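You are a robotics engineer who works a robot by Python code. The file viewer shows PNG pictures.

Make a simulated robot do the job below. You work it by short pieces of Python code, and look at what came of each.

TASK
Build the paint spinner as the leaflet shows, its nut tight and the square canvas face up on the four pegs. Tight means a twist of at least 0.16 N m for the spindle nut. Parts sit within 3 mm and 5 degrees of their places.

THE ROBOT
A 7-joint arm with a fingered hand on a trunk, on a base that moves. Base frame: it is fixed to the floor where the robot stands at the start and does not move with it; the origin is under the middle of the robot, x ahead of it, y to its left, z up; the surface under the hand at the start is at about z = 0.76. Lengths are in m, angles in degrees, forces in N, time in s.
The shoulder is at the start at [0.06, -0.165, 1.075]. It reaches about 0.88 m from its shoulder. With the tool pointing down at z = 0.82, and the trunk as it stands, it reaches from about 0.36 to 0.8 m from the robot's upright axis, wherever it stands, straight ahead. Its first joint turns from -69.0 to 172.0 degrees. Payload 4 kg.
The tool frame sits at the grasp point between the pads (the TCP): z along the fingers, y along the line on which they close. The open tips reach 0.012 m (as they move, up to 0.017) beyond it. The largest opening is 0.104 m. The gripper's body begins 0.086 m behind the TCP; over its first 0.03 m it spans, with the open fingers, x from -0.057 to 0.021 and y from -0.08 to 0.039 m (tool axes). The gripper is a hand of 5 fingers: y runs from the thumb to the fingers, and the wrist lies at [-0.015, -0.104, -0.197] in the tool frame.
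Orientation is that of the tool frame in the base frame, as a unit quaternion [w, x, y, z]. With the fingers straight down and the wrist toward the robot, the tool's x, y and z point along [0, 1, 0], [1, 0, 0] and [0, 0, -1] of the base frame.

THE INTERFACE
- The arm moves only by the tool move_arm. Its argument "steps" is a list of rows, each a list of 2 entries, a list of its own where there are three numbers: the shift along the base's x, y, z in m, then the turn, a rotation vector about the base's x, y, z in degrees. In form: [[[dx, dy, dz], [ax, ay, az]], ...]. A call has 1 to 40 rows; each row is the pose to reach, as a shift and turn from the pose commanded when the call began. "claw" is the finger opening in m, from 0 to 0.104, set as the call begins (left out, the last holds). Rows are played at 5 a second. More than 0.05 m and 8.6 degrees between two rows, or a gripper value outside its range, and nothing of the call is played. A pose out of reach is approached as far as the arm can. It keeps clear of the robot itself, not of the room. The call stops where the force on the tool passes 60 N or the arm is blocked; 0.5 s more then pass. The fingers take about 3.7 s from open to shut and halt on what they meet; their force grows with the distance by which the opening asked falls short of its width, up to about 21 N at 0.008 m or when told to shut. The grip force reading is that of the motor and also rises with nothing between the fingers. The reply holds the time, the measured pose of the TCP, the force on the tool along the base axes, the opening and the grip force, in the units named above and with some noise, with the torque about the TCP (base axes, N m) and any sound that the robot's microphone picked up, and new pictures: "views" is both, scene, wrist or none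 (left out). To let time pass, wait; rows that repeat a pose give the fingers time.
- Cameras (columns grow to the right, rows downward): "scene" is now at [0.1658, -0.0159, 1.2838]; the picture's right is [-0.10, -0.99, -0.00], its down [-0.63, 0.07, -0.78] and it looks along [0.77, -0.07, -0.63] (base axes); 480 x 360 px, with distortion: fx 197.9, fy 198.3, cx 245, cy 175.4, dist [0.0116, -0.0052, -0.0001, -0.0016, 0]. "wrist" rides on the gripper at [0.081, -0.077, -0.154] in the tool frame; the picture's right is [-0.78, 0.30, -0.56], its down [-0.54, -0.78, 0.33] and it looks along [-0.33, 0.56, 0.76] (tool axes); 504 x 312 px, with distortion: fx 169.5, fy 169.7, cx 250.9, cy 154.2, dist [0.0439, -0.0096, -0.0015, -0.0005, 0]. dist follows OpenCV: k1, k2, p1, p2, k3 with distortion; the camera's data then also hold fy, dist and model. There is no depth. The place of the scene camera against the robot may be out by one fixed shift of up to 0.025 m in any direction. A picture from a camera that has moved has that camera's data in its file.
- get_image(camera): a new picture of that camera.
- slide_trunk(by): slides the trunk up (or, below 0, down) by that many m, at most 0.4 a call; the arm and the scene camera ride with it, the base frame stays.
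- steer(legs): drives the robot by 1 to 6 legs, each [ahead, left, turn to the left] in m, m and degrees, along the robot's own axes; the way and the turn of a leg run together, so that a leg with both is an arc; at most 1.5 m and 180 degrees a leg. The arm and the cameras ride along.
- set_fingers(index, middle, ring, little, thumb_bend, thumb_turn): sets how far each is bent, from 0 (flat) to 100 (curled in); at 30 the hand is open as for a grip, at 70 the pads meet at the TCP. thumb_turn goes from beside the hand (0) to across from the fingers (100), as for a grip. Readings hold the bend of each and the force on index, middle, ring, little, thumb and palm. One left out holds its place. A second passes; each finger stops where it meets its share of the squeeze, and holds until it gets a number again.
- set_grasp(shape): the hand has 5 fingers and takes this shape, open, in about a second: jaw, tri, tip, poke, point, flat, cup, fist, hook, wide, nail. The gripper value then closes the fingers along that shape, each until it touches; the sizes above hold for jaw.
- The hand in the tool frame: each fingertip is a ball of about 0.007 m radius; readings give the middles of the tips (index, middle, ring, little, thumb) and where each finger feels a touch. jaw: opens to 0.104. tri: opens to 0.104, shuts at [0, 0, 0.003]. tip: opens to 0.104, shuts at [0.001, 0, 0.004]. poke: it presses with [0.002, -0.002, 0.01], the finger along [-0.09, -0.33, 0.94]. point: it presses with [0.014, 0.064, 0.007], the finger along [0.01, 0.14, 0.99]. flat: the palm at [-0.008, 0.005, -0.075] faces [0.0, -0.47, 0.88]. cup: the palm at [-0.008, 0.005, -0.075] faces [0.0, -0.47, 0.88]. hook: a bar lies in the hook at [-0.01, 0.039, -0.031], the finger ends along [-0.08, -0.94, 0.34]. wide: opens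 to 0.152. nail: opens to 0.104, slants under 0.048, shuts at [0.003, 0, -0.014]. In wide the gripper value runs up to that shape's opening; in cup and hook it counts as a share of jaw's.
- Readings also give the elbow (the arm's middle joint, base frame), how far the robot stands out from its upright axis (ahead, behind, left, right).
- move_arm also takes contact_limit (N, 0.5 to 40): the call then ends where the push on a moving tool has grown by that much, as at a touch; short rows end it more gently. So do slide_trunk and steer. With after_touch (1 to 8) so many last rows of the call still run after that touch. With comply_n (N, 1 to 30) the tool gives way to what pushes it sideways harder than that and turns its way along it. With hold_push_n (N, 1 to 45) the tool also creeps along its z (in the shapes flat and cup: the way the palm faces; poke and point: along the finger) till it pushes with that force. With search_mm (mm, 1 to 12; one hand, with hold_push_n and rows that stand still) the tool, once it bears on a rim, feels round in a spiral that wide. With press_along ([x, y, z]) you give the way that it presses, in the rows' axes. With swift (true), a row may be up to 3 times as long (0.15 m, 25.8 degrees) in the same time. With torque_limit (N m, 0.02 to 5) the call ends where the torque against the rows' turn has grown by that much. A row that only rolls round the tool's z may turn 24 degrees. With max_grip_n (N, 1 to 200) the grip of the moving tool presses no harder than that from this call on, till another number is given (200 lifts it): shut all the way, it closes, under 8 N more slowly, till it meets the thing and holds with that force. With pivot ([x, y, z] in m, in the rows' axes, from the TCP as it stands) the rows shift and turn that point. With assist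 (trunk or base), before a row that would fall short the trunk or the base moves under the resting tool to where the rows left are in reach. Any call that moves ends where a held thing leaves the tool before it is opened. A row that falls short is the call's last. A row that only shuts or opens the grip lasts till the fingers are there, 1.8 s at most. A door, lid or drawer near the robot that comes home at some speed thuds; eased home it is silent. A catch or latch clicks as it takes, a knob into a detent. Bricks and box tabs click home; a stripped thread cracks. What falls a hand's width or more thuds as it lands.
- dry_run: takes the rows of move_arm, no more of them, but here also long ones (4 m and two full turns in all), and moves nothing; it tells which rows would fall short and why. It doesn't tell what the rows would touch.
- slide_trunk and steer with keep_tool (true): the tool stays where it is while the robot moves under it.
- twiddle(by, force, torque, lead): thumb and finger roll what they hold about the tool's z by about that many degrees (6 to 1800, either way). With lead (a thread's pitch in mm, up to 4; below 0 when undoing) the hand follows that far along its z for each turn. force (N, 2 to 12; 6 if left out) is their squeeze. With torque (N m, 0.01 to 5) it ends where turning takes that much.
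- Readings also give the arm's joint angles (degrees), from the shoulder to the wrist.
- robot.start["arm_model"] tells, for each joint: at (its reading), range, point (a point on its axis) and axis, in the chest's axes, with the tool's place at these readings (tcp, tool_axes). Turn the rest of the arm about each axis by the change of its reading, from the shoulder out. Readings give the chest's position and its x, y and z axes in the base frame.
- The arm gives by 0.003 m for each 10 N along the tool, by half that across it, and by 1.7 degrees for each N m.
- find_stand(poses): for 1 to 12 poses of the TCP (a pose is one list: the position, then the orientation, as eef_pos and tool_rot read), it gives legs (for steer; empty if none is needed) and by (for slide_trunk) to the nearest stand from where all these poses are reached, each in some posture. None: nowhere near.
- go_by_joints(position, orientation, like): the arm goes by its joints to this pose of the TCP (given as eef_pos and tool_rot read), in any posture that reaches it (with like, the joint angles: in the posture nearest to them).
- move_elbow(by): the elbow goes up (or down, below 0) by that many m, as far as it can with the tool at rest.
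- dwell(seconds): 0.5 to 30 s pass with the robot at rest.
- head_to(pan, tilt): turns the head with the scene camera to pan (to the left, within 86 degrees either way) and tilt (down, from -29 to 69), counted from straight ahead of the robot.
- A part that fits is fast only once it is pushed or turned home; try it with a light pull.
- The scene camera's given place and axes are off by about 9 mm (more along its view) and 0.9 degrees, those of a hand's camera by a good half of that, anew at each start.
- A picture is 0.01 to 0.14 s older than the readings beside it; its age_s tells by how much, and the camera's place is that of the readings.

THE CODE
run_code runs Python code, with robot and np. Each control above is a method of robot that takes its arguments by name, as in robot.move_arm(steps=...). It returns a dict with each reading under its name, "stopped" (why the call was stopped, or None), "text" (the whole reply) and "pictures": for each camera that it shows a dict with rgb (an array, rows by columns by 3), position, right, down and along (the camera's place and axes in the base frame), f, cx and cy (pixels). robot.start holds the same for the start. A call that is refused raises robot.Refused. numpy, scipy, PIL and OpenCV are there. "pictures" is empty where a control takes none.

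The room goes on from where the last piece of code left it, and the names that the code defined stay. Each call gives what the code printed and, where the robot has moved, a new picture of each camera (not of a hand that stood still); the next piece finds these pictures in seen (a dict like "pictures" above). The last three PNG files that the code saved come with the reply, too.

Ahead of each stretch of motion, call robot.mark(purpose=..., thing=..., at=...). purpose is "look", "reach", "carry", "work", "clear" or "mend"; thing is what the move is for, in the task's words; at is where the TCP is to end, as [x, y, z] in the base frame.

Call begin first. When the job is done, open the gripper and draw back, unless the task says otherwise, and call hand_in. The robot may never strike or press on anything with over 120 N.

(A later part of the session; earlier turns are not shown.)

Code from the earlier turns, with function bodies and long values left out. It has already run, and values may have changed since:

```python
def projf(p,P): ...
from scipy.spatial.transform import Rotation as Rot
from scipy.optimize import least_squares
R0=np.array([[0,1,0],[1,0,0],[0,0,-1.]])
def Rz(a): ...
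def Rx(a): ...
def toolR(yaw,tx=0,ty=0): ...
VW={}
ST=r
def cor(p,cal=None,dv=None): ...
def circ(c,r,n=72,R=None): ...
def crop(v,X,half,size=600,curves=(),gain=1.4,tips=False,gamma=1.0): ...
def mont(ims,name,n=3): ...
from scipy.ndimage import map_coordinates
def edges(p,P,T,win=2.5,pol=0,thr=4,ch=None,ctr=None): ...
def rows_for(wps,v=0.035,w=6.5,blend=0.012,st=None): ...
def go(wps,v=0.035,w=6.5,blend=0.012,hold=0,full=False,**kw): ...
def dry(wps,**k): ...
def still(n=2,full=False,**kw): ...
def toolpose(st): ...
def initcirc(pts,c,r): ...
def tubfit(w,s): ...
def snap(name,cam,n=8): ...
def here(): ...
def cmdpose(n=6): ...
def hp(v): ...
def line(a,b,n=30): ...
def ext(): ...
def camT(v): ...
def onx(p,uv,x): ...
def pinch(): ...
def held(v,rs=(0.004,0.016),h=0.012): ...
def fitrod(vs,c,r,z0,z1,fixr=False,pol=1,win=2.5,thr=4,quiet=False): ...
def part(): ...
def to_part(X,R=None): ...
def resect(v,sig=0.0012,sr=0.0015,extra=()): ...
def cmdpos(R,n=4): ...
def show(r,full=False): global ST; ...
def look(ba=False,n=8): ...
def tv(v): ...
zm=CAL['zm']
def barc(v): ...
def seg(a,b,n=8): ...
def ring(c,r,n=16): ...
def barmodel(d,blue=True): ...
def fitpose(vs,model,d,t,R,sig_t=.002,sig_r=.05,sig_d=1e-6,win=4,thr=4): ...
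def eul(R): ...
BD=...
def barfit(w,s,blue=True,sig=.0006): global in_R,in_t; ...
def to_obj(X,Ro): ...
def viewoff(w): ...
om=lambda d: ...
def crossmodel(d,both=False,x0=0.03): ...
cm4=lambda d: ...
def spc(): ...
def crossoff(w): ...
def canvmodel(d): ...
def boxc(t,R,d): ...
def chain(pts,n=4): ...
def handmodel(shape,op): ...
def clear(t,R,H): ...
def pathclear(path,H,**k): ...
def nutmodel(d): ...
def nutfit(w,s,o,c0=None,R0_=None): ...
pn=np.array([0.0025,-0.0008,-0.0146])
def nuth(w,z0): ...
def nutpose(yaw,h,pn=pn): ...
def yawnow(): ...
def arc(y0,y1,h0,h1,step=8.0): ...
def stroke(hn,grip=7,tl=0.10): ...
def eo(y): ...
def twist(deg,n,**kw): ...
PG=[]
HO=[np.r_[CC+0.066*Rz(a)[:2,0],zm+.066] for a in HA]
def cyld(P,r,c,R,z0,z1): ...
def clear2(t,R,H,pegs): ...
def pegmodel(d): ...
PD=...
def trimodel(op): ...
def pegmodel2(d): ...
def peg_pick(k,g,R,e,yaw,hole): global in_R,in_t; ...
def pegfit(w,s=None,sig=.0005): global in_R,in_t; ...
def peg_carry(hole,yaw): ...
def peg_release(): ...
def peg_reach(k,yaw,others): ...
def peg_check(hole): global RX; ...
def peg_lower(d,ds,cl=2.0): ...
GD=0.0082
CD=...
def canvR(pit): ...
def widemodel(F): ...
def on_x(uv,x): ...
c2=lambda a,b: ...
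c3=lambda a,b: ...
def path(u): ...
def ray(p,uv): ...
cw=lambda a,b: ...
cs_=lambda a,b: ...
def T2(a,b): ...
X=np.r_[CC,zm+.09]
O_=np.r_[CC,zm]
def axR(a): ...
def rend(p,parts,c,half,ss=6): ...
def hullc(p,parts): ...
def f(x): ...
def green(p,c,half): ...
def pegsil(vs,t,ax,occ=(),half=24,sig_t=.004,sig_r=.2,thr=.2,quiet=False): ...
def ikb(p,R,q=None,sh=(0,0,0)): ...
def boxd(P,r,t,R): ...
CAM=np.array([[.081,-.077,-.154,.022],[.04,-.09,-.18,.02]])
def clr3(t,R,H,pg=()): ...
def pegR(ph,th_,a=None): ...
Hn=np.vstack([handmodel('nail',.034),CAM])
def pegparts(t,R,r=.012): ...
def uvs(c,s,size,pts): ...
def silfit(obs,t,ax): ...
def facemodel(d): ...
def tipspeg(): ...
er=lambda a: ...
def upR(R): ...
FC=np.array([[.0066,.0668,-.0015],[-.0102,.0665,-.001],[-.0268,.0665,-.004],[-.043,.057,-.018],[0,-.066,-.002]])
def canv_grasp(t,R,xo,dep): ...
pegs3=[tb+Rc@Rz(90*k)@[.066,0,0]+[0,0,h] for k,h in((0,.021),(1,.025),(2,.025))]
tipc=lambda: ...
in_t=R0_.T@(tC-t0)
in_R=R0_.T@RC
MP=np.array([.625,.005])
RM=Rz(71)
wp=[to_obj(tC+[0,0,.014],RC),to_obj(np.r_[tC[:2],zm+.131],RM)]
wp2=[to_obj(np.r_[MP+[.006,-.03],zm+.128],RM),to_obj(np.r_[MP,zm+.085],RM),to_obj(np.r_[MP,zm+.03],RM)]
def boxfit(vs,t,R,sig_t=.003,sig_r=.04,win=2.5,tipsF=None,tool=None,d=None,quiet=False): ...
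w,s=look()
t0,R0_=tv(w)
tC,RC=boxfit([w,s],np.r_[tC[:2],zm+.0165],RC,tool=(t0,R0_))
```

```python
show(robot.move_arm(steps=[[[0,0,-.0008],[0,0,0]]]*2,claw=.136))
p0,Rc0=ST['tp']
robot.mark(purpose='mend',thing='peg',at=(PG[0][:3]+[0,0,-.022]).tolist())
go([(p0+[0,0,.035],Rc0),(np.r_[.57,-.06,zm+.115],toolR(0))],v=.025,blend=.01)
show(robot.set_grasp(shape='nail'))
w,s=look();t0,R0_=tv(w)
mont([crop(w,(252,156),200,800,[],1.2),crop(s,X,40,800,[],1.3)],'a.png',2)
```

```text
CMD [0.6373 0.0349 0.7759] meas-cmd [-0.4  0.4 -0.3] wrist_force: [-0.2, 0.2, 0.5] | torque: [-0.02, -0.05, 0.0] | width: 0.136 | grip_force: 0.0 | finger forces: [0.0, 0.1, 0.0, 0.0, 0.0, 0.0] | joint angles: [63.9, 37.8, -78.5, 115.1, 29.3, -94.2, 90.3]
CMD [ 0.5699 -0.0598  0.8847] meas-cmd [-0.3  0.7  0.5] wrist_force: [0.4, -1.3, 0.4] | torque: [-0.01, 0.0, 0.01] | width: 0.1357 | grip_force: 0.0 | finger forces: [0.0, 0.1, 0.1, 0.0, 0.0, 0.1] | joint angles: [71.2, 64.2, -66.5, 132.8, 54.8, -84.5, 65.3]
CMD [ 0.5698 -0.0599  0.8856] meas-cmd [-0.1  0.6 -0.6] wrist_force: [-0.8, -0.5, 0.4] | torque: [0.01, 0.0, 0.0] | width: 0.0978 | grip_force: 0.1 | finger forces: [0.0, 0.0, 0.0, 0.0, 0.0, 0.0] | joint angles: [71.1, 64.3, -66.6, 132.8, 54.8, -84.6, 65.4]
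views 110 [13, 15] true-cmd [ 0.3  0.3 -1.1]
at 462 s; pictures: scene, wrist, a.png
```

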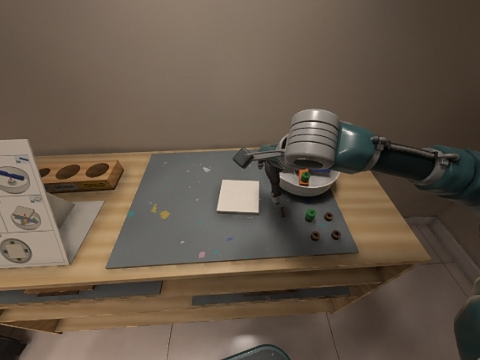

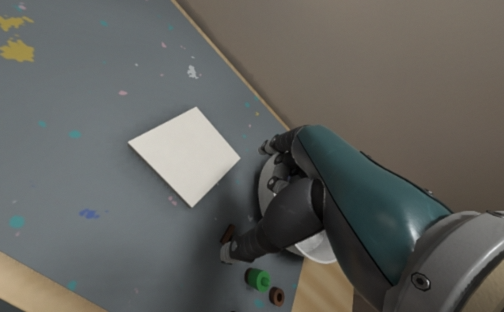

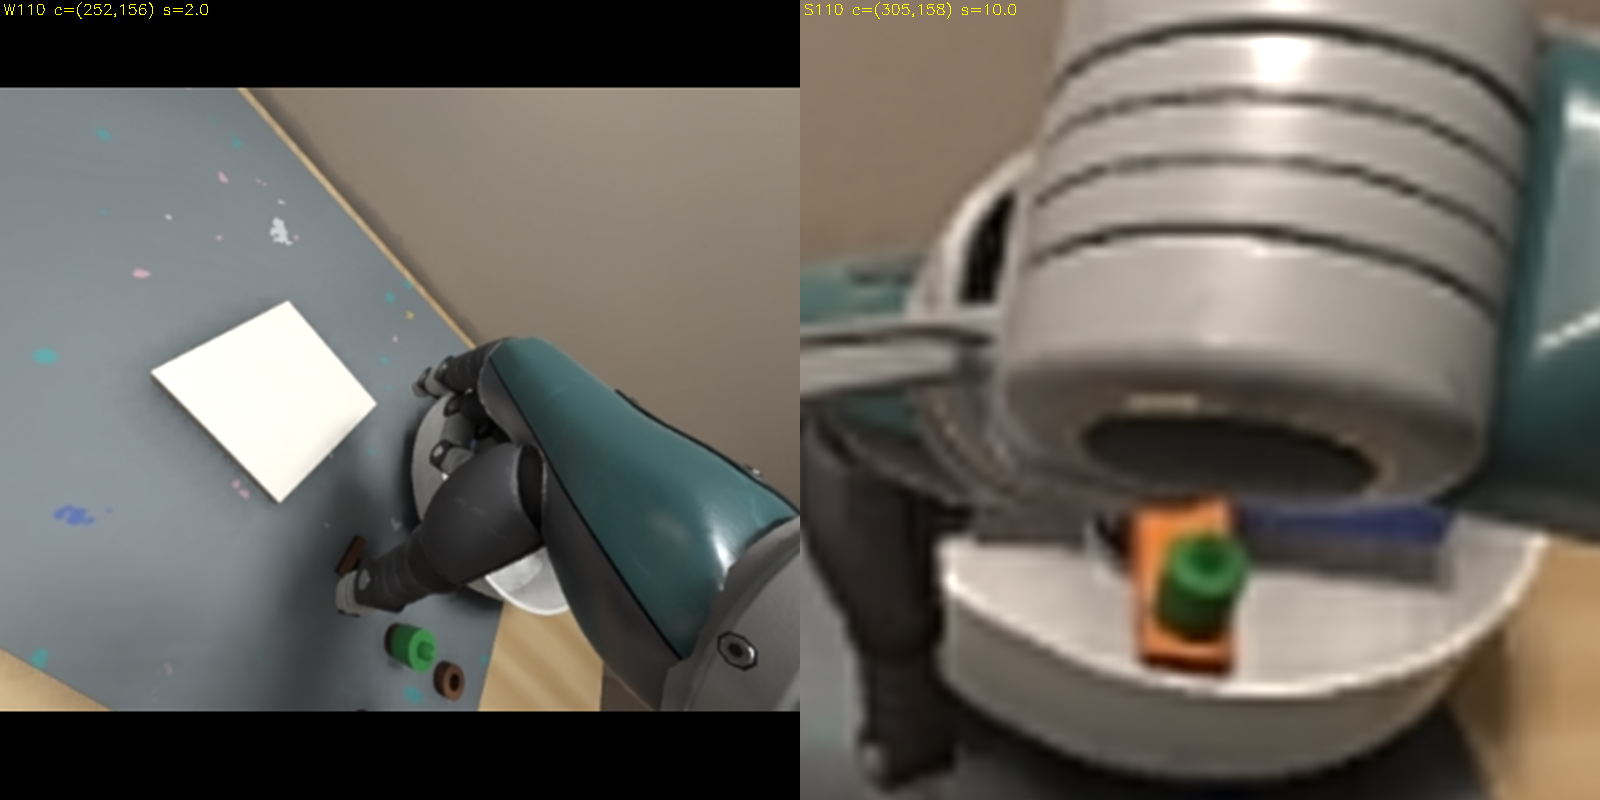

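```python
tM,RMt,d_,P_=fitpose([w,s],facemodel,CD,np.r_[tC[:2],zm+.016],Rz(71),sig_t=.004,sig_r=[.002,.002,.05],sig_d=.001,win=3);print(tM-[0,0,zm],eul(RMt),d_)
tb,Rc,_,Pb=fitpose(['S108','S109'],cm4,BD,O_+[0,0,.066],Rz(65),sig_t=[.001,.001,.0006],sig_r=[.02,.02,.1]);print(tb-O_,eul(Rc));RX=Rz(eul(Rc)[0])
for i in range(62,85,2): 
    t,R=tv('W%d'%i);print(i,np.round(t,3),np.round(eul(R@R0.T)))
for yw in(0,15,30,45,60):
    R=toolR(yw);g=PG[0][:3]-[0,0,GD]-R@pn;h=O_+RX@[0,-.066,.088-GD]-R@pn
    print(yw,robot.dry_run(steps=rows_for([(g+[0,0,.07],R),(g,R),(g+[0,0,.12],R),(h+[0,0,.06],R),(h,R)]))['text'].split('fingertips')[0].strip()[:120],np.round(clear2(h,R,HO,pegs3)*1e3))
mont([crop('S108',X,40,700,[Pb],1.3),crop(w,tM,70,700,boxc(tM,RMt,CD),1.0)],'a.png',2)
```

```text
fit n 137 med 0.05
[0.6251 0.0041 0.0159] [71.13 -0.    0.01] [0.0598 0.0597 0.0161]
fit n 242 med 0.18
[-0.0013  0.0011  0.0655] [64.94  1.21 -0.8 ]
62 [ 0.651 -0.214  0.832] [4. 0. 0.]
64 [ 0.65  -0.215  0.833] [-7.  1.  0.]
66 [ 0.433 -0.212  0.782] [-58.  -0.  -0.]
68 [ 0.706 -0.245  0.858] [-82.  -1.  -0.]
70 [ 0.705 -0.243  0.831] [-82.  -1.   0.]
72 [ 0.444 -0.158  0.817] [-60.   0.  -0.]
74 [ 0.682 -0.157  0.855] [-30.   0.  -0.]
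76 [ 0.488 -0.224  0.817] [-50.  -0.   0.]
78 [ 0.619 -0.274  0.858] [-35.  -0.  -0.]
80 [ 0.498 -0.17   0.818] [-75.  -0.  -0.]
82 [ 0.587 -0.182  0.856] [-100.   -1.   -0.]
84 [ 0.588 -0.181  0.834] [-100.    0.   -1.]
Traceback (most recent call last):
  File "code139", line 7, in <module>
    print(yw,robot.dry_run(steps=rows_for([(g+[0,0,.07],R),(g,R),(g+[0,0,.12],R),(h+[0,0,.06],R),(h,R)]))['text'].split('fingertips')[0].strip()[:120],np.round(clear2(h,R,HO,pegs3)*1e3))
                                                                                                                                                                ~~~~~~^^^^^^^^^^^^^^
  File "code76", line 12, in clear2
    P=t+H[:,:3]@R.T;r=H[:,3];c=list(clear(t,R,H)[:2])+[cyld(P,r,CC,.014,zm,zm+.083)]
        ~^^^^^^
TypeError: list indices must be integers or slices, not tuple
at 462 s; pictures: scene, wrist
```

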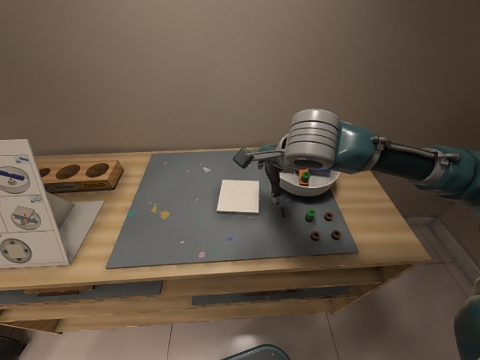

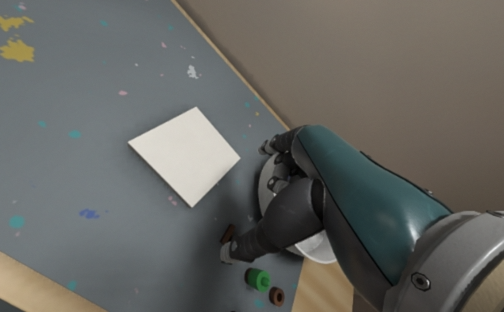

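```python
pegs3=[O_+RX@Rz(90*k)@[.066,0,.088] for k in range(3)];HO=[O_+RX@Rz(90*k)@[.066,0,.066] for k in range(4)]
for yw in(-90,-75,-60,-45,-30,0,15,30,45,60,75):
    R=toolR(yw);g=PG[0][:3]-[0,0,GD]-R@pn;h=O_+RX@[0,-.066,.088-GD]-R@pn
    print(yw,robot.dry_run(steps=rows_for([(g+[0,0,.1],R),(g,R),(g+[0,0,.12],R),(h+[0,0,.06],R),(h,R)]))['text'].split('fingertips')[0].strip()[:120],np.round(min(clear(g+[0,0,z],R,Hn)[0] for z in np.linspace(0,.08,9))*1e3),np.round(clear2(h,R,Hn,pegs3)[[0,2,3]]*1e3),np.round(clear(h,R,Hn)[2]*1e3))
mont([crop('S108',X,40,700,[Pb],1.3),crop(w,tM,70,700,boxc(tM,RMt,CD),1.0)],'a.png',2)
```

```text
-90 every row is in reach 29.0 [15. 27. 28.] 45.0
-75 every row is in reach 19.0 [10. 26. 24.] 71.0
-60 every row is in reach 7.0 [ 7. 15. 25.] 84.0
-45 every row is in reach -4.0 [ 6.  5. 32.] 75.0
-30 every row is in reach -8.0 [ 5. -0. 42.] 70.0
0 every row is in reach -8.0 [ 6.  8. 28.] 69.0
15 every row is in reach 1.0 [ 8. 20. 24.] 73.0
30 every row is in reach -5.0 [11. 31. 25.] 69.0
45 every row is in reach -10.0 [15. 40. 32.] 65.0
60 every row is in reach -9.0 [21. 46. 42.] 65.0
75 every row is in reach -3.0 [13. 46. 41.] 67.0
at 462 s; pictures: scene, wrist, a.png
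```

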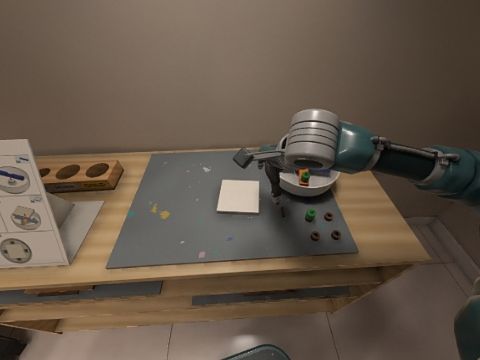

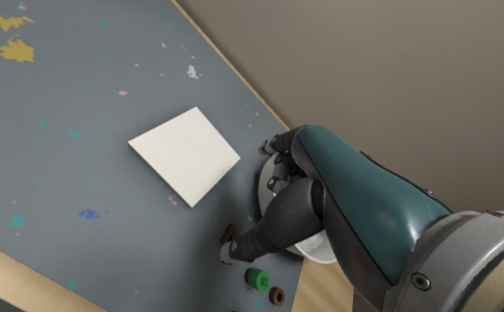

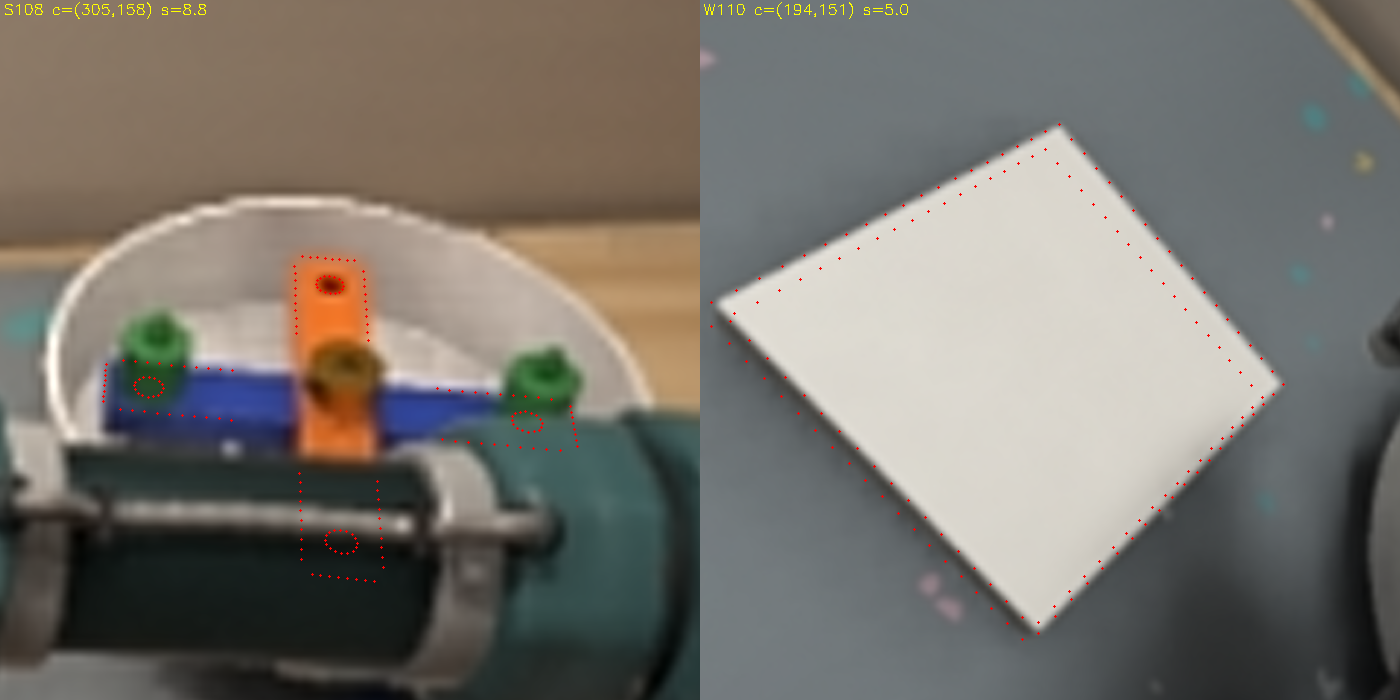

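```python
H=Hn;R=toolR(-72);g=PG[0][:3]-[0,0,GD]-R@pn
go([(np.r_[g[:2],zm+.10],R),(g+[0,0,.036],R)],v=.025,blend=.008,claw=.034)
w,s=look()
t,Rr,_,P=fitpose([w],pegmodel,PD,PG[0][:3],np.eye(3),sig_t=[.002,.002,.0005],sig_r=.001,win=3)
e=tv(w)[0]-ST['tp'][0]-(t-PG[0][:3]);print('e',np.round(e*1e3,1))
mont([crop(w,t,50,700,[P],1.6,tips=True),crop(w,X,80,700,[],1.3)],'a.png',2)
```

```text
CMD [ 0.4984 -0.1682  0.8161] meas-cmd [-0.9 -0.3  0.7] wrist_force: [-0.3, 0.1, -0.2] | torque: [-0.04, 0.01, -0.01] | width: 0.0328 | grip_force: 0.0 | finger forces: [0.0, 0.2, 0.1, 0.0, 0.0, 0.0] | joint angles: [88.0, 66.4, -100.5, 134.6, 56.7, -110.6, 138.0]
views 111 [2, 16] true-cmd [-0.7 -1.1  0.7]
fit n 44 med 0.13
e [-0.6 -1.7  0.6]
at 466 s; pictures: scene, wrist, a.png
```

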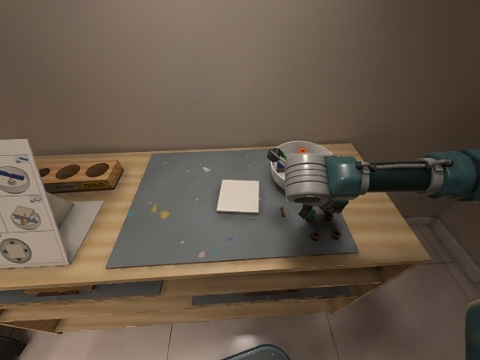

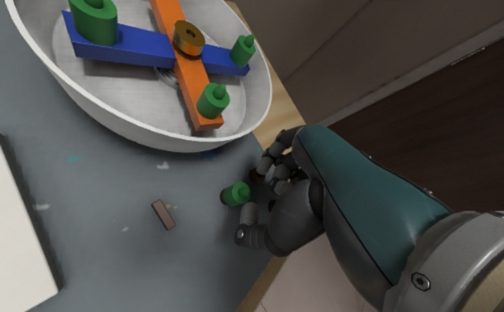

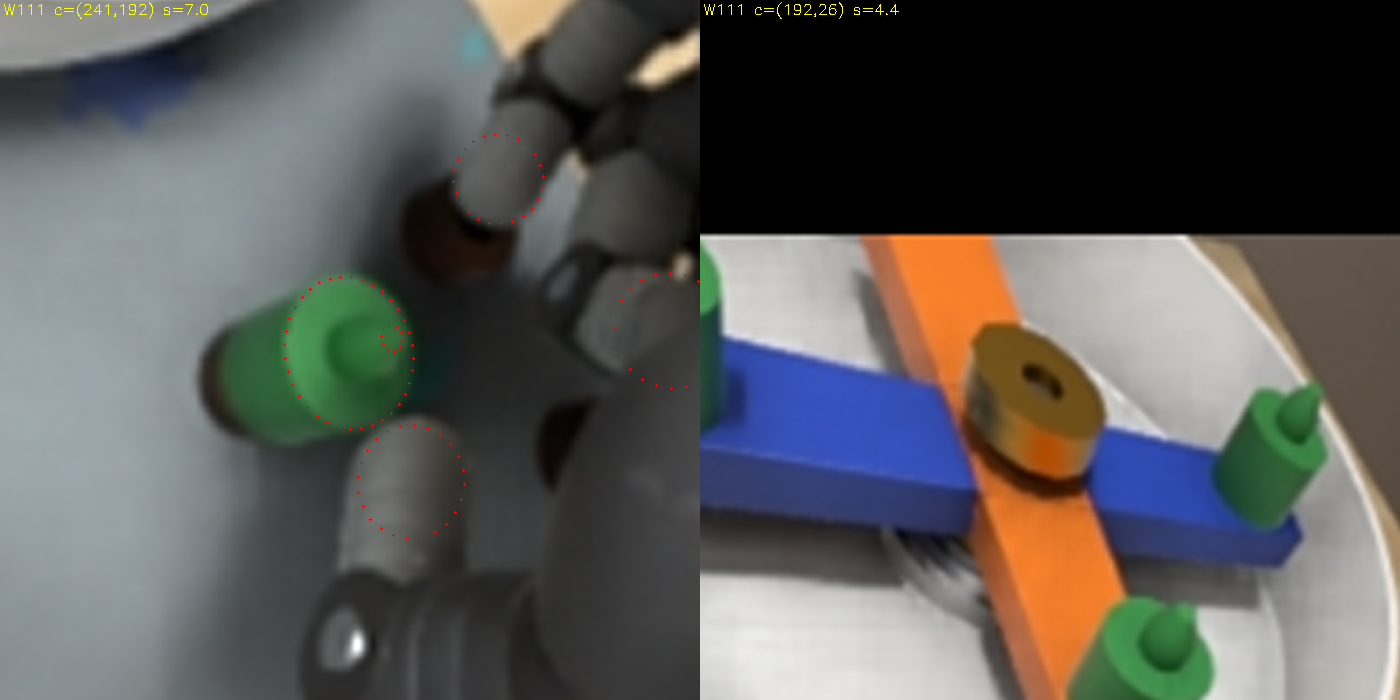

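```python
g=g-0.7*e
go([(g+[0,0,.02],R),(g,R)],v=0.012,blend=0.003)
still(2,claw=0.0,max_grip_n=6)
w,s=look()
t,Rr,_,P=fitpose([w],pegmodel2,PD,PG[0][:3],Rz(-72),sig_t=[.002,.002,.0004],sig_r=[.03,.03,.001],win=3)
t0,Rc0=tv(w);in_t=Rc0.T@(t-t0);in_R=Rc0.T@Rr;print('in tool',in_t,'axis',Rr[:,2],'pinch',pinch())
mont([crop(w,t,40,700,[P],1.8,tips=True)],'b.png',1)
assert ST['width']>.014 and min(ST['finger forces'][0],ST['finger forces'][4])>4
robot.mark(purpose='mend',thing='peg',at=(HO[3]+[0,0,-.002]).tolist())
go([(ST['tp'][0]+[0,0,0.025],None)],v=0.007)
d,Rr,ds=peg_carry(3,-80)
```

```text
CMD [ 0.4986 -0.1676  0.7807] meas-cmd [0.2 0.4 0.5] wrist_force: [0.8, -0.3, -0.6] | torque: [0.03, -0.01, 0.0] | width: 0.0328 | grip_force: 0.0 | finger forces: [0.1, 0.1, 0.0, 0.0, 0.1, 0.0] | joint angles: [83.3, 65.3, -102.7, 132.7, 51.5, -107.4, 139.9]
CMD [ 0.4984 -0.1681  0.7809] meas-cmd [0.4 0.9 0.3] wrist_force: [0.5, -0.4, -1.1] | mean force: [-0.02, -0.39, 0.07] | torque: [0.0, 0.03, 0.01] | width: 0.0183 | grip_force: 6.4 | finger forces: [6.1, 0.0, 0.1, 0.0, 6.0, 0.0] | touch: [[0.0022, 0.0111, -0.0127], -, -, -, [0.0035, -0.0121, -0.0144]] | joint angles: [83.2, 65.2, -102.7, 132.7, 51.6, -107.4, 139.9]
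views 112 [2, 16] true-cmd [ 0.1 -0.9 -0. ]
fit n 51 med 0.1
in tool [ 0.0027 -0.0006 -0.0231] axis [-0.008  -0.0221  0.9997] pinch [ 0.003  -0.0014 -0.0146]
CMD [ 0.4986 -0.1679  0.8056] meas-cmd [-0.5  0.   0.6] wrist_force: [0.0, -0.2, -0.8] | torque: [0.02, -0.04, -0.01] | width: 0.018 | grip_force: 6.2 | finger forces: [7.0, 0.0, 0.1, 0.1, 7.0, 0.0] | touch: [[0.0027, 0.0109, -0.0121], -, -, -, [0.0038, -0.012, -0.0135]] | joint angles: [85.6, 66.0, -100.1, 134.0, 54.9, -110.0, 138.4]
CMD [ 0.7069 -0.2417  0.8564] meas-cmd [ 0.2 -0.5  0.6] wrist_force: [0.3, 0.9, 0.3] | torque: [0.0, -0.02, 0.03] | width: 0.018 | grip_force: 6.3 | finger forces: [7.0, 0.0, 0.0, 0.0, 6.9, 0.1] | touch: [[0.0027, 0.011, -0.0118], -, -, -, [0.0038, -0.0128, -0.0144]] | joint angles: [101.3, 48.0, -110.6, 84.6, 64.3, -96.0, 115.7]
views 113 [0, 16] true-cmd [ 0.2 -0.5  0.6]
fit n 61 med 0.13
peg [ 0.7098 -0.2406  0.8799] axis [-0.0162  0.0139  0.9998] in tool [ 0.0026 -0.0005 -0.0229]
fit n 180 med 0.23
fit n 64 med 0.16
cross [-0.0006  0.0011 -0.0003] [65.38 -1.21 -0.82] stem tip - hole [ 1.1 -2.6  9.9] shoulder [ 0.6 -2.1 43.9]
at 474 s; pictures: scene, wrist, b.png, a.png
```

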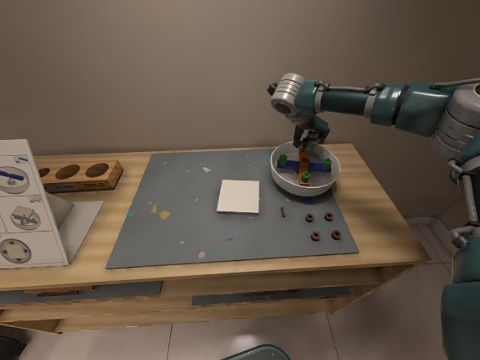

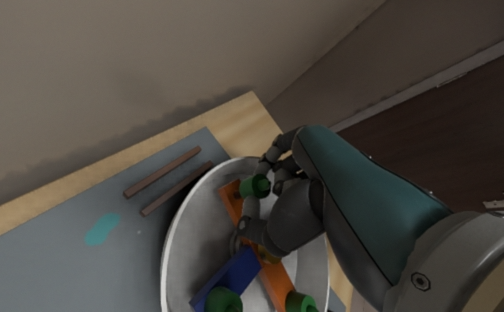

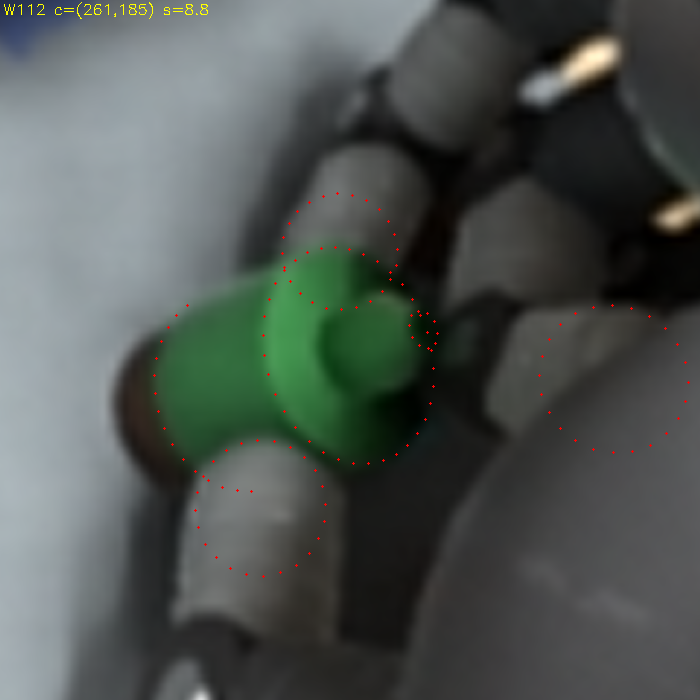

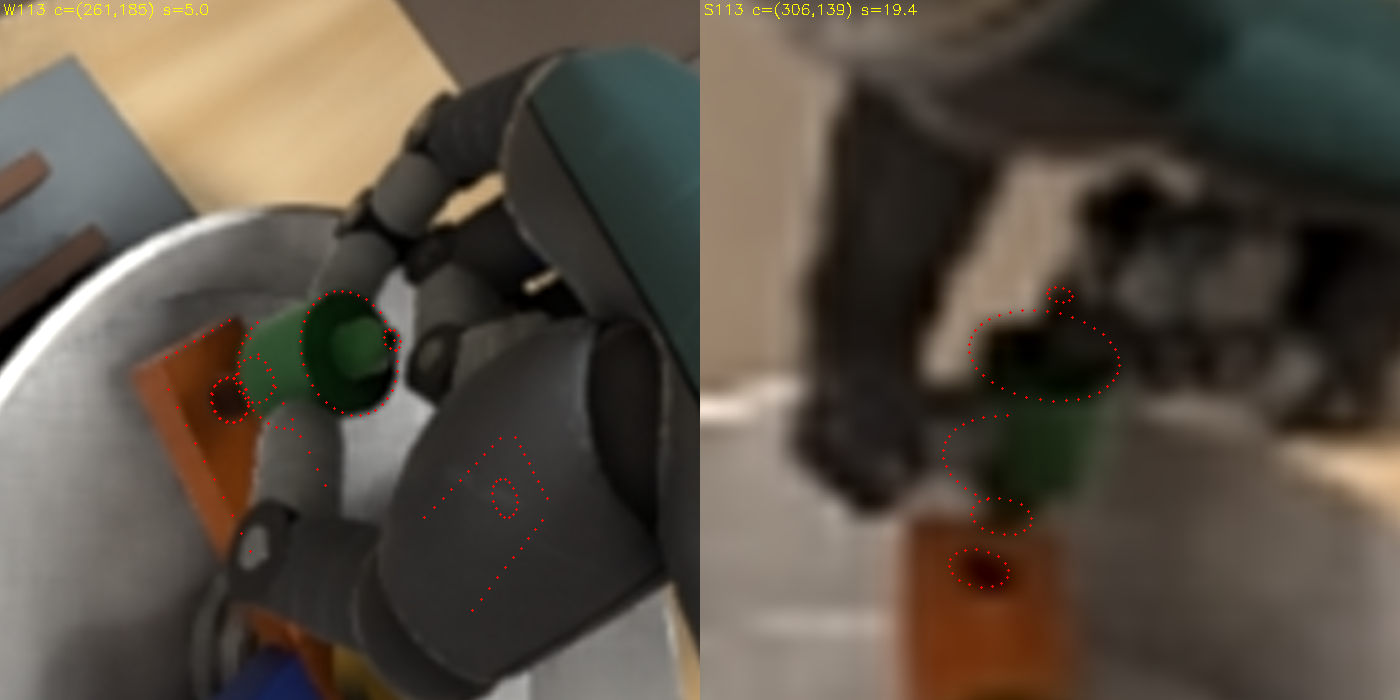

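```python
peg_lower(d,ds,cl=2.2)
d,Rr,ds=peg_check(3)
```

```text
CMD [ 0.7062 -0.2393  0.834 ] meas-cmd [0.6 0.8 1.3] wrist_force: [-0.2, 0.2, -0.1] | torque: [-0.02, 0.04, -0.01] | width: 0.0181 | grip_force: 6.3 | finger forces: [6.7, 0.0, 0.0, 0.0, 6.6, 0.0] | touch: [[0.0019, 0.011, -0.0118], -, -, -, [0.0034, -0.0125, -0.0147]] | joint angles: [98.8, 47.6, -110.6, 84.5, 63.2, -94.6, 117.3]
views 114 [0, 16] true-cmd [0.6 0.8 1.3]
fit n 62 med 0.16
peg [ 0.7088 -0.2366  0.858 ] axis [-0.0333  0.0148  0.9993] in tool [ 0.002  -0.001  -0.0228]
fit n 156 med 0.25
fit n 60 med 0.16
cross [-0.0007  0.0016 -0.0005] [66.28 -0.56 -0.44] stem tip - hole [  0.4  -0.1 -11.3] shoulder [-0.7  0.4 22.6]
at 476 s; pictures: scene, wrist, a.png
```

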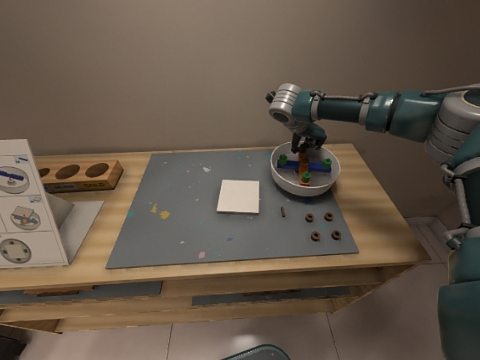

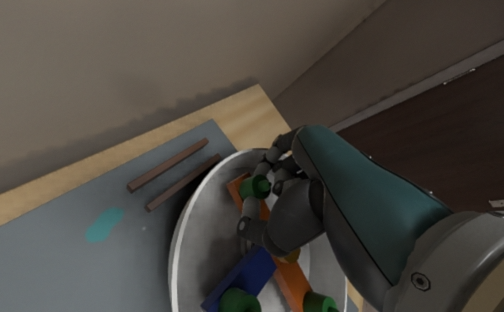

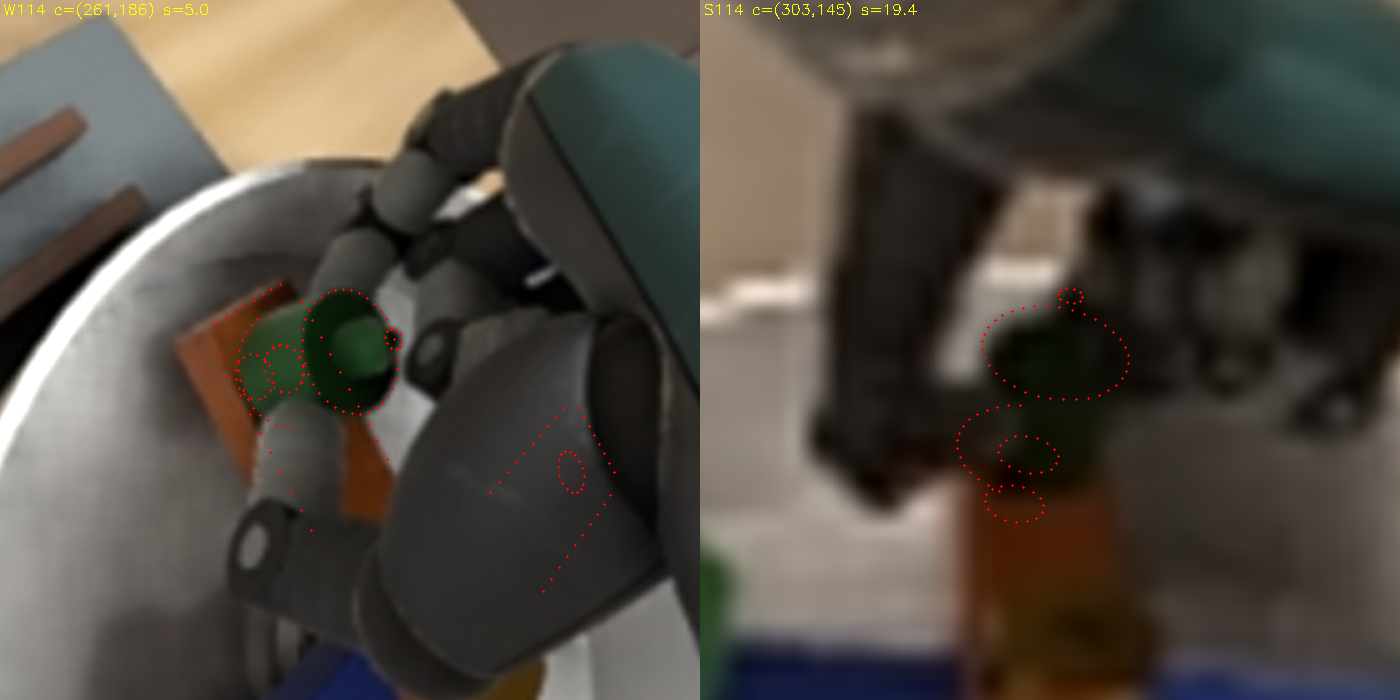

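```python
peg_release();p0,Rc0=ST['tp']
go([(p0+[0,0,.03],Rc0),(p0+[-.005,.008,.075],toolR(-74))],v=.02,blend=.006)
w,s=look()
def pegsmodel(d):
    S=[ring(Rz(90*k)@[.066,0,.022],.012,30) for k in range(4)];P,T=cm4(BD)
    return np.vstack([P]+[s[0] for s in S]),np.vstack([T]+[s[1] for s in S])
tb,Rc,_,Pb=fitpose([w,s],pegsmodel,[0.],O_+[0,0,.066],Rz(66),sig_t=[.002,.002,.0006],sig_r=[.02,.02,.05]);print(tb-O_,eul(Rc));RX=Rc
pp=sum([pegparts(tb+Rc@Rz(90*k)@[.066,0,.022],Rc)[:2] for k in range(4)],[])
tb1,Rc1,_,Pb1=fitpose(['W111'],cm4,BD,O_+[0,0,.066],Rz(65),sig_t=[.002,.002,.0006],sig_r=[.02,.02,.05]);print(tb1-O_,eul(Rc1))
pp1=sum([pegparts(tb1+Rc1@Rz(90*k)@[.066,0,.022],Rc1)[:2] for k in range(3)],[])
mont([crop(w,X-[0,0,.03],90,800,hullc(cor(w),pp)+[Pb],1.3),crop(s,X,36,800,hullc(cor(s),pp),1.3),crop('W111',(165,70),105,800,hullc(cor('W111'),pp1)+[Pb1,circ(tb1+Rc1@[0,0,.0172],.014,30,Rc1)],1.3),crop(s,X,36,800,[],1.3)],'a.png',2)
```

```text
CMD [ 0.7058 -0.2393  0.8337] meas-cmd [1.  0.7 1.6] wrist_force: [-0.6, -0.7, -0.1] | mean force: [0.13, 0.11, 0.14] | torque: [0.01, -0.03, -0.08] | width: 0.0339 | grip_force: 0.0 | finger forces: [0.1, 0.0, 0.0, 0.1, 0.0, 0.0] | joint angles: [98.8, 47.6, -110.6, 84.4, 63.2, -94.5, 117.3]
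CMD [ 0.7009 -0.231   0.9088] meas-cmd [ 0.4 -0.1  0. ] wrist_force: [-0.1, 0.7, 0.4] | torque: [0.0, 0.0, 0.04] | width: 0.0339 | grip_force: 0.2 | finger forces: [0.0, 0.1, 0.0, 0.0, 0.0, 0.0] | joint angles: [106.2, 50.3, -108.1, 88.9, 65.5, -98.1, 109.5]
views 115 [0, 18] true-cmd [ 0.4 -0.1  0. ]
fit n 398 med 0.25
[-0.0007  0.0017  0.0655] [66.37 -0.14 -0.27]
fit n 79 med 0.15
[-0.0007  0.0006  0.0658] [65.29  0.73 -0.61]
at 479 s; pictures: scene, wrist, a.png
```

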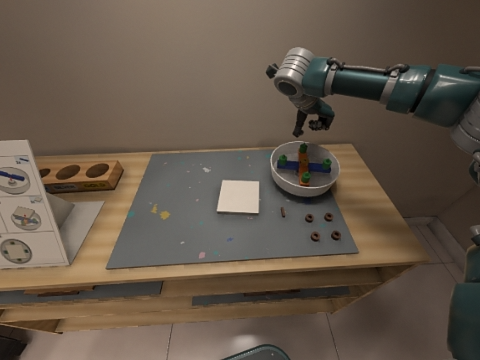

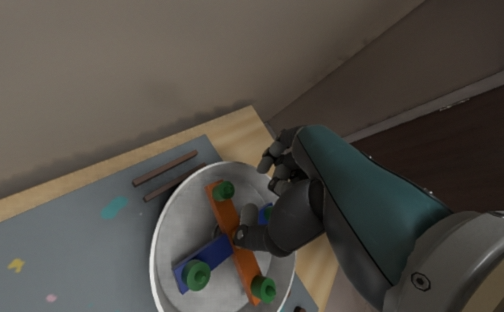

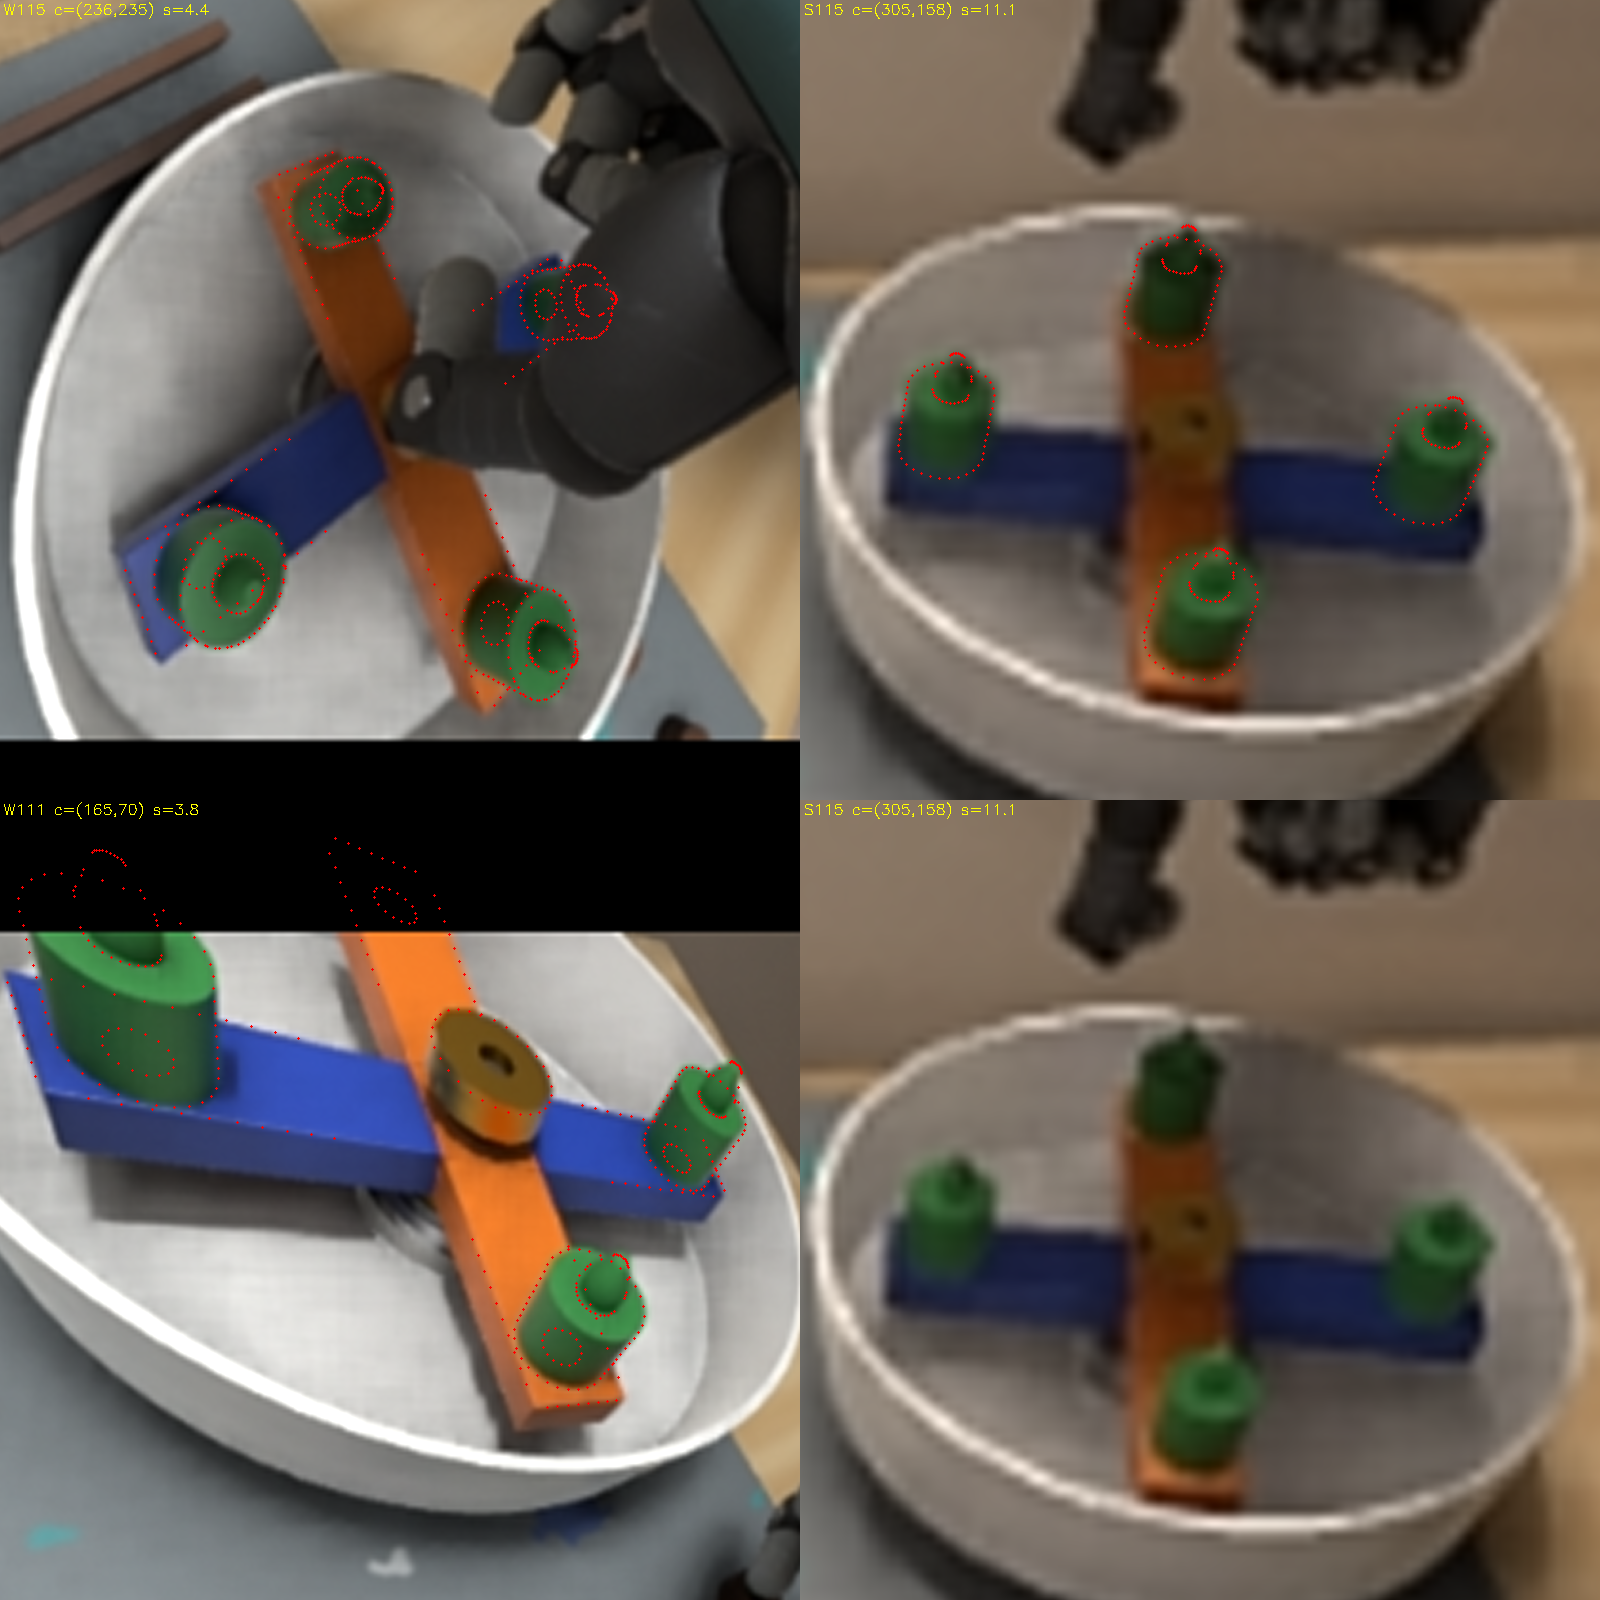

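```python
RgM=RMt@np.diag([1,-1,-1])@Rx(-1.5);print((RgM@FC.T)[2])
gM=np.r_[(tM+RMt@[-.023,0,0])[:2],zm+.0068]
print((gM+np.array(VW['W109']['st']['fingertips'])@RgM.T)[:,2]-zm)
robot.mark(purpose='reach',thing='square canvas',at=gM.tolist())
show(robot.set_grasp(shape='wide'))
Hw=np.vstack([widemodel(ST['fingertips']),CAM]);pegs=[tb+Rc@Rz(90*k)@[.066,0,.022] for k in range(4)]
wp=[(np.r_[gM[:2]+[.01,-.02],zm+.115],RgM),(gM+[0,0,.06],RgM),(gM+[0,0,.024],RgM)]
p0,Rc0=ST['tp'];c=np.array([clear2(p0+np.array(a),Rot.from_rotvec(b,degrees=True).as_matrix()@Rc0,Hw,pegs) for a,b in rows_for(wp+[(gM,RgM)],v=.01)]).min(0);print(c)
assert c[[0,2,3]].min()>.015
go(wp,v=.028,claw=.136)
w,s=look();t0,R0_=tv(w)
mont([crop(w,(232,196),110,800,boxc(tM,RMt,CD),1.0,tips=True),crop(s,tM,30,800,boxc(tM,RMt,CD),1.1,tips=True)],'a.png',2)
```

```text
[0.0032 0.0027 0.0057 0.0195 0.0003]
[0.0096 0.0077 0.0108 0.0267 0.0067]
CMD [ 0.7004 -0.2314  0.9091] meas-cmd [ 0.5 -0.1 -1.4] wrist_force: [-0.9, -0.1, -0.9] | torque: [-0.02, 0.03, 0.02] | width: 0.1476 | grip_force: 0.0 | finger forces: [0.1, 0.0, 0.1, 0.0, 0.1, 0.0] | joint angles: [106.2, 50.3, -108.1, 88.9, 65.5, -98.1, 109.6]
[0.0175 0.0332 0.0613 0.0341]
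CMD [ 0.618  -0.0175  0.8   ] meas-cmd [-0.2  0.4 -1.4] wrist_force: [-0.5, 0.4, 0.7] | torque: [0.0, -0.01, -0.03] | width: 0.1362 | grip_force: 0.1 | finger forces: [0.1, 0.1, 0.0, 0.1, 0.1, 0.0] | joint angles: [97.0, 45.0, -113.5, 121.4, 45.3, -79.1, 105.4]
views 116 [7, 11] true-cmd [-0.5  0.4 -0.9]
at 483 s; pictures: scene, wrist, a.png
```

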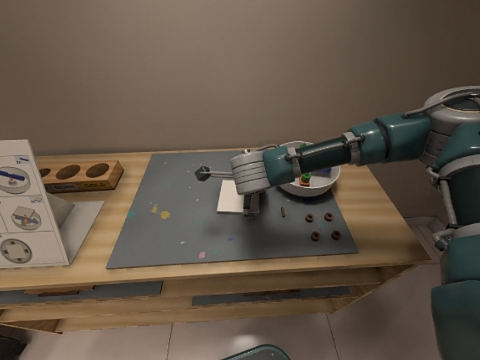

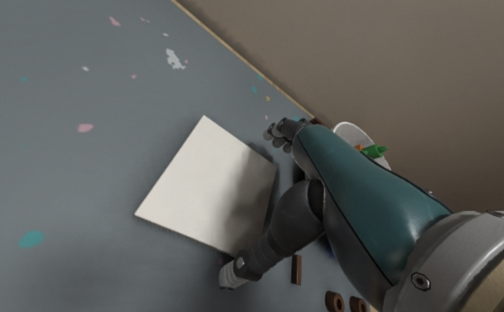

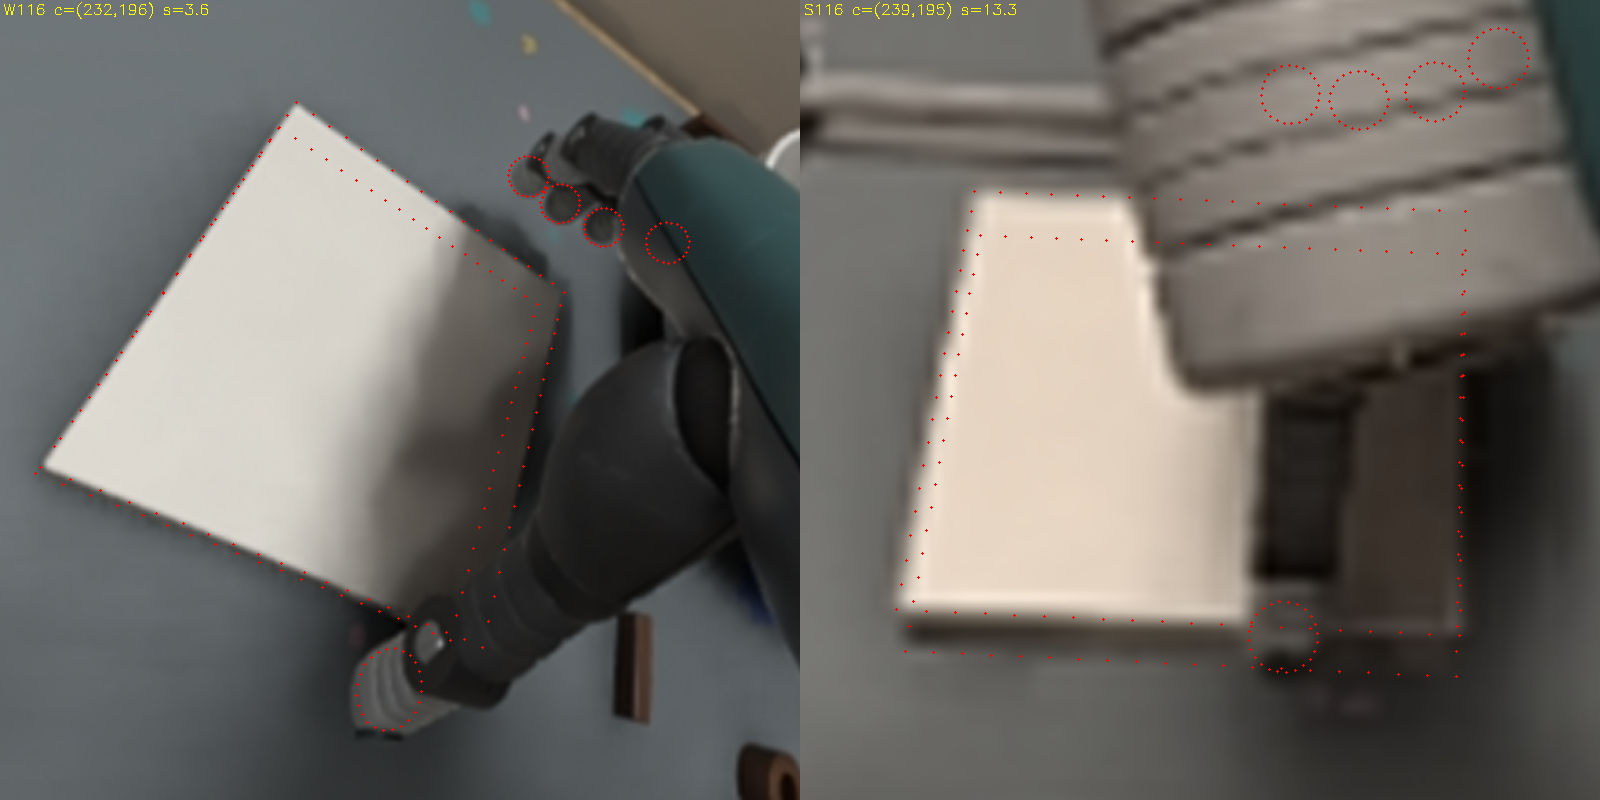

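```python
go([(gM+[.0002,0,.0005],RgM)],v=.006,contact_limit=3)
r=still(2,full=True,claw=.106,max_grip_n=8)
w,s=look();t0,R0_=tv(w);wG=w
tC,RC,d_,P_=fitpose([w],facemodel,CD,tM,RMt,sig_t=[.003,.003,.0003],sig_r=[.002,.002,.05],sig_d=.001,win=4);print(tC-[0,0,zm],eul(RC),d_);print(tipc())
mont([crop(w,(212,176),120,800,boxc(tC,RC,CD),1.0,tips=True),crop(s,tM,30,800,boxc(tC,RC,CD),1.1,tips=True)],'a.png',2)
```

```text
CMD [ 0.618  -0.0174  0.7767] meas-cmd [ 0.1 -1.   0.1] wrist_force: [0.7, 0.9, 0.0] | torque: [0.02, 0.0, -0.02] | width: 0.1362 | grip_force: 0.1 | finger forces: [0.1, 0.0, 0.0, 0.0, 0.0, 0.0] | joint angles: [93.9, 44.8, -114.3, 120.5, 41.3, -77.7, 107.2]
CMD [ 0.618  -0.0173  0.7769] meas-cmd [1.5 0.2 2.3] wrist_force: [0.8, -0.3, 4.1] | mean force: [0.85, -0.5, 2.26] | torque: [-0.05, -0.25, 0.05] | width: 0.1163 | grip_force: 8.3 | shape: wide | bend: [24.0, 27.0, 27.0, 30.0, 0.0, 97.0] | finger forces: [7.5, 0.6, 0.4, 0.0, 6.1, 0.0] | fingertips: [[0.0052, 0.066, 0.0006], [-0.0111, 0.0651, 0.0005], [-0.0286, 0.0648, -0.0025], [-0.043, 0.0579, -0.0199], [-0.0002, -0.0658, -0.0031]] | touch: [[0.0058, 0.0598, -0.003], [-0.0111, 0.058, 0.0], [-0.0278, 0.0587, -0.0026], -, [0.0004, -0.0606, -0.0065]] | joint angles: [94.0, 44.9, -114.3, 120.6, 40.9, -77.9, 107.3] | joints allow a turn about the tool's z of: [90.0, -60.0] | stands out: [0.591, 0.24, 0.24, 0.469]
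views 117 [7, 10] true-cmd [ 1.6 -0.6  2.3]
fit n 53 med 0.05
[0.6245 0.0031 0.0159] [70.81 -0.    0.01] [0.0597 0.0617 0.0161]
[[-16.1, -68.3, -4.1], [-32.4, -67.4, -4.2], [-49.9, -67.0, -1.3], [-64.5, -59.5, 15.7], [-21.8, 63.6, -5.6]]
at 487 s; pictures: scene, wrist, a.png
```

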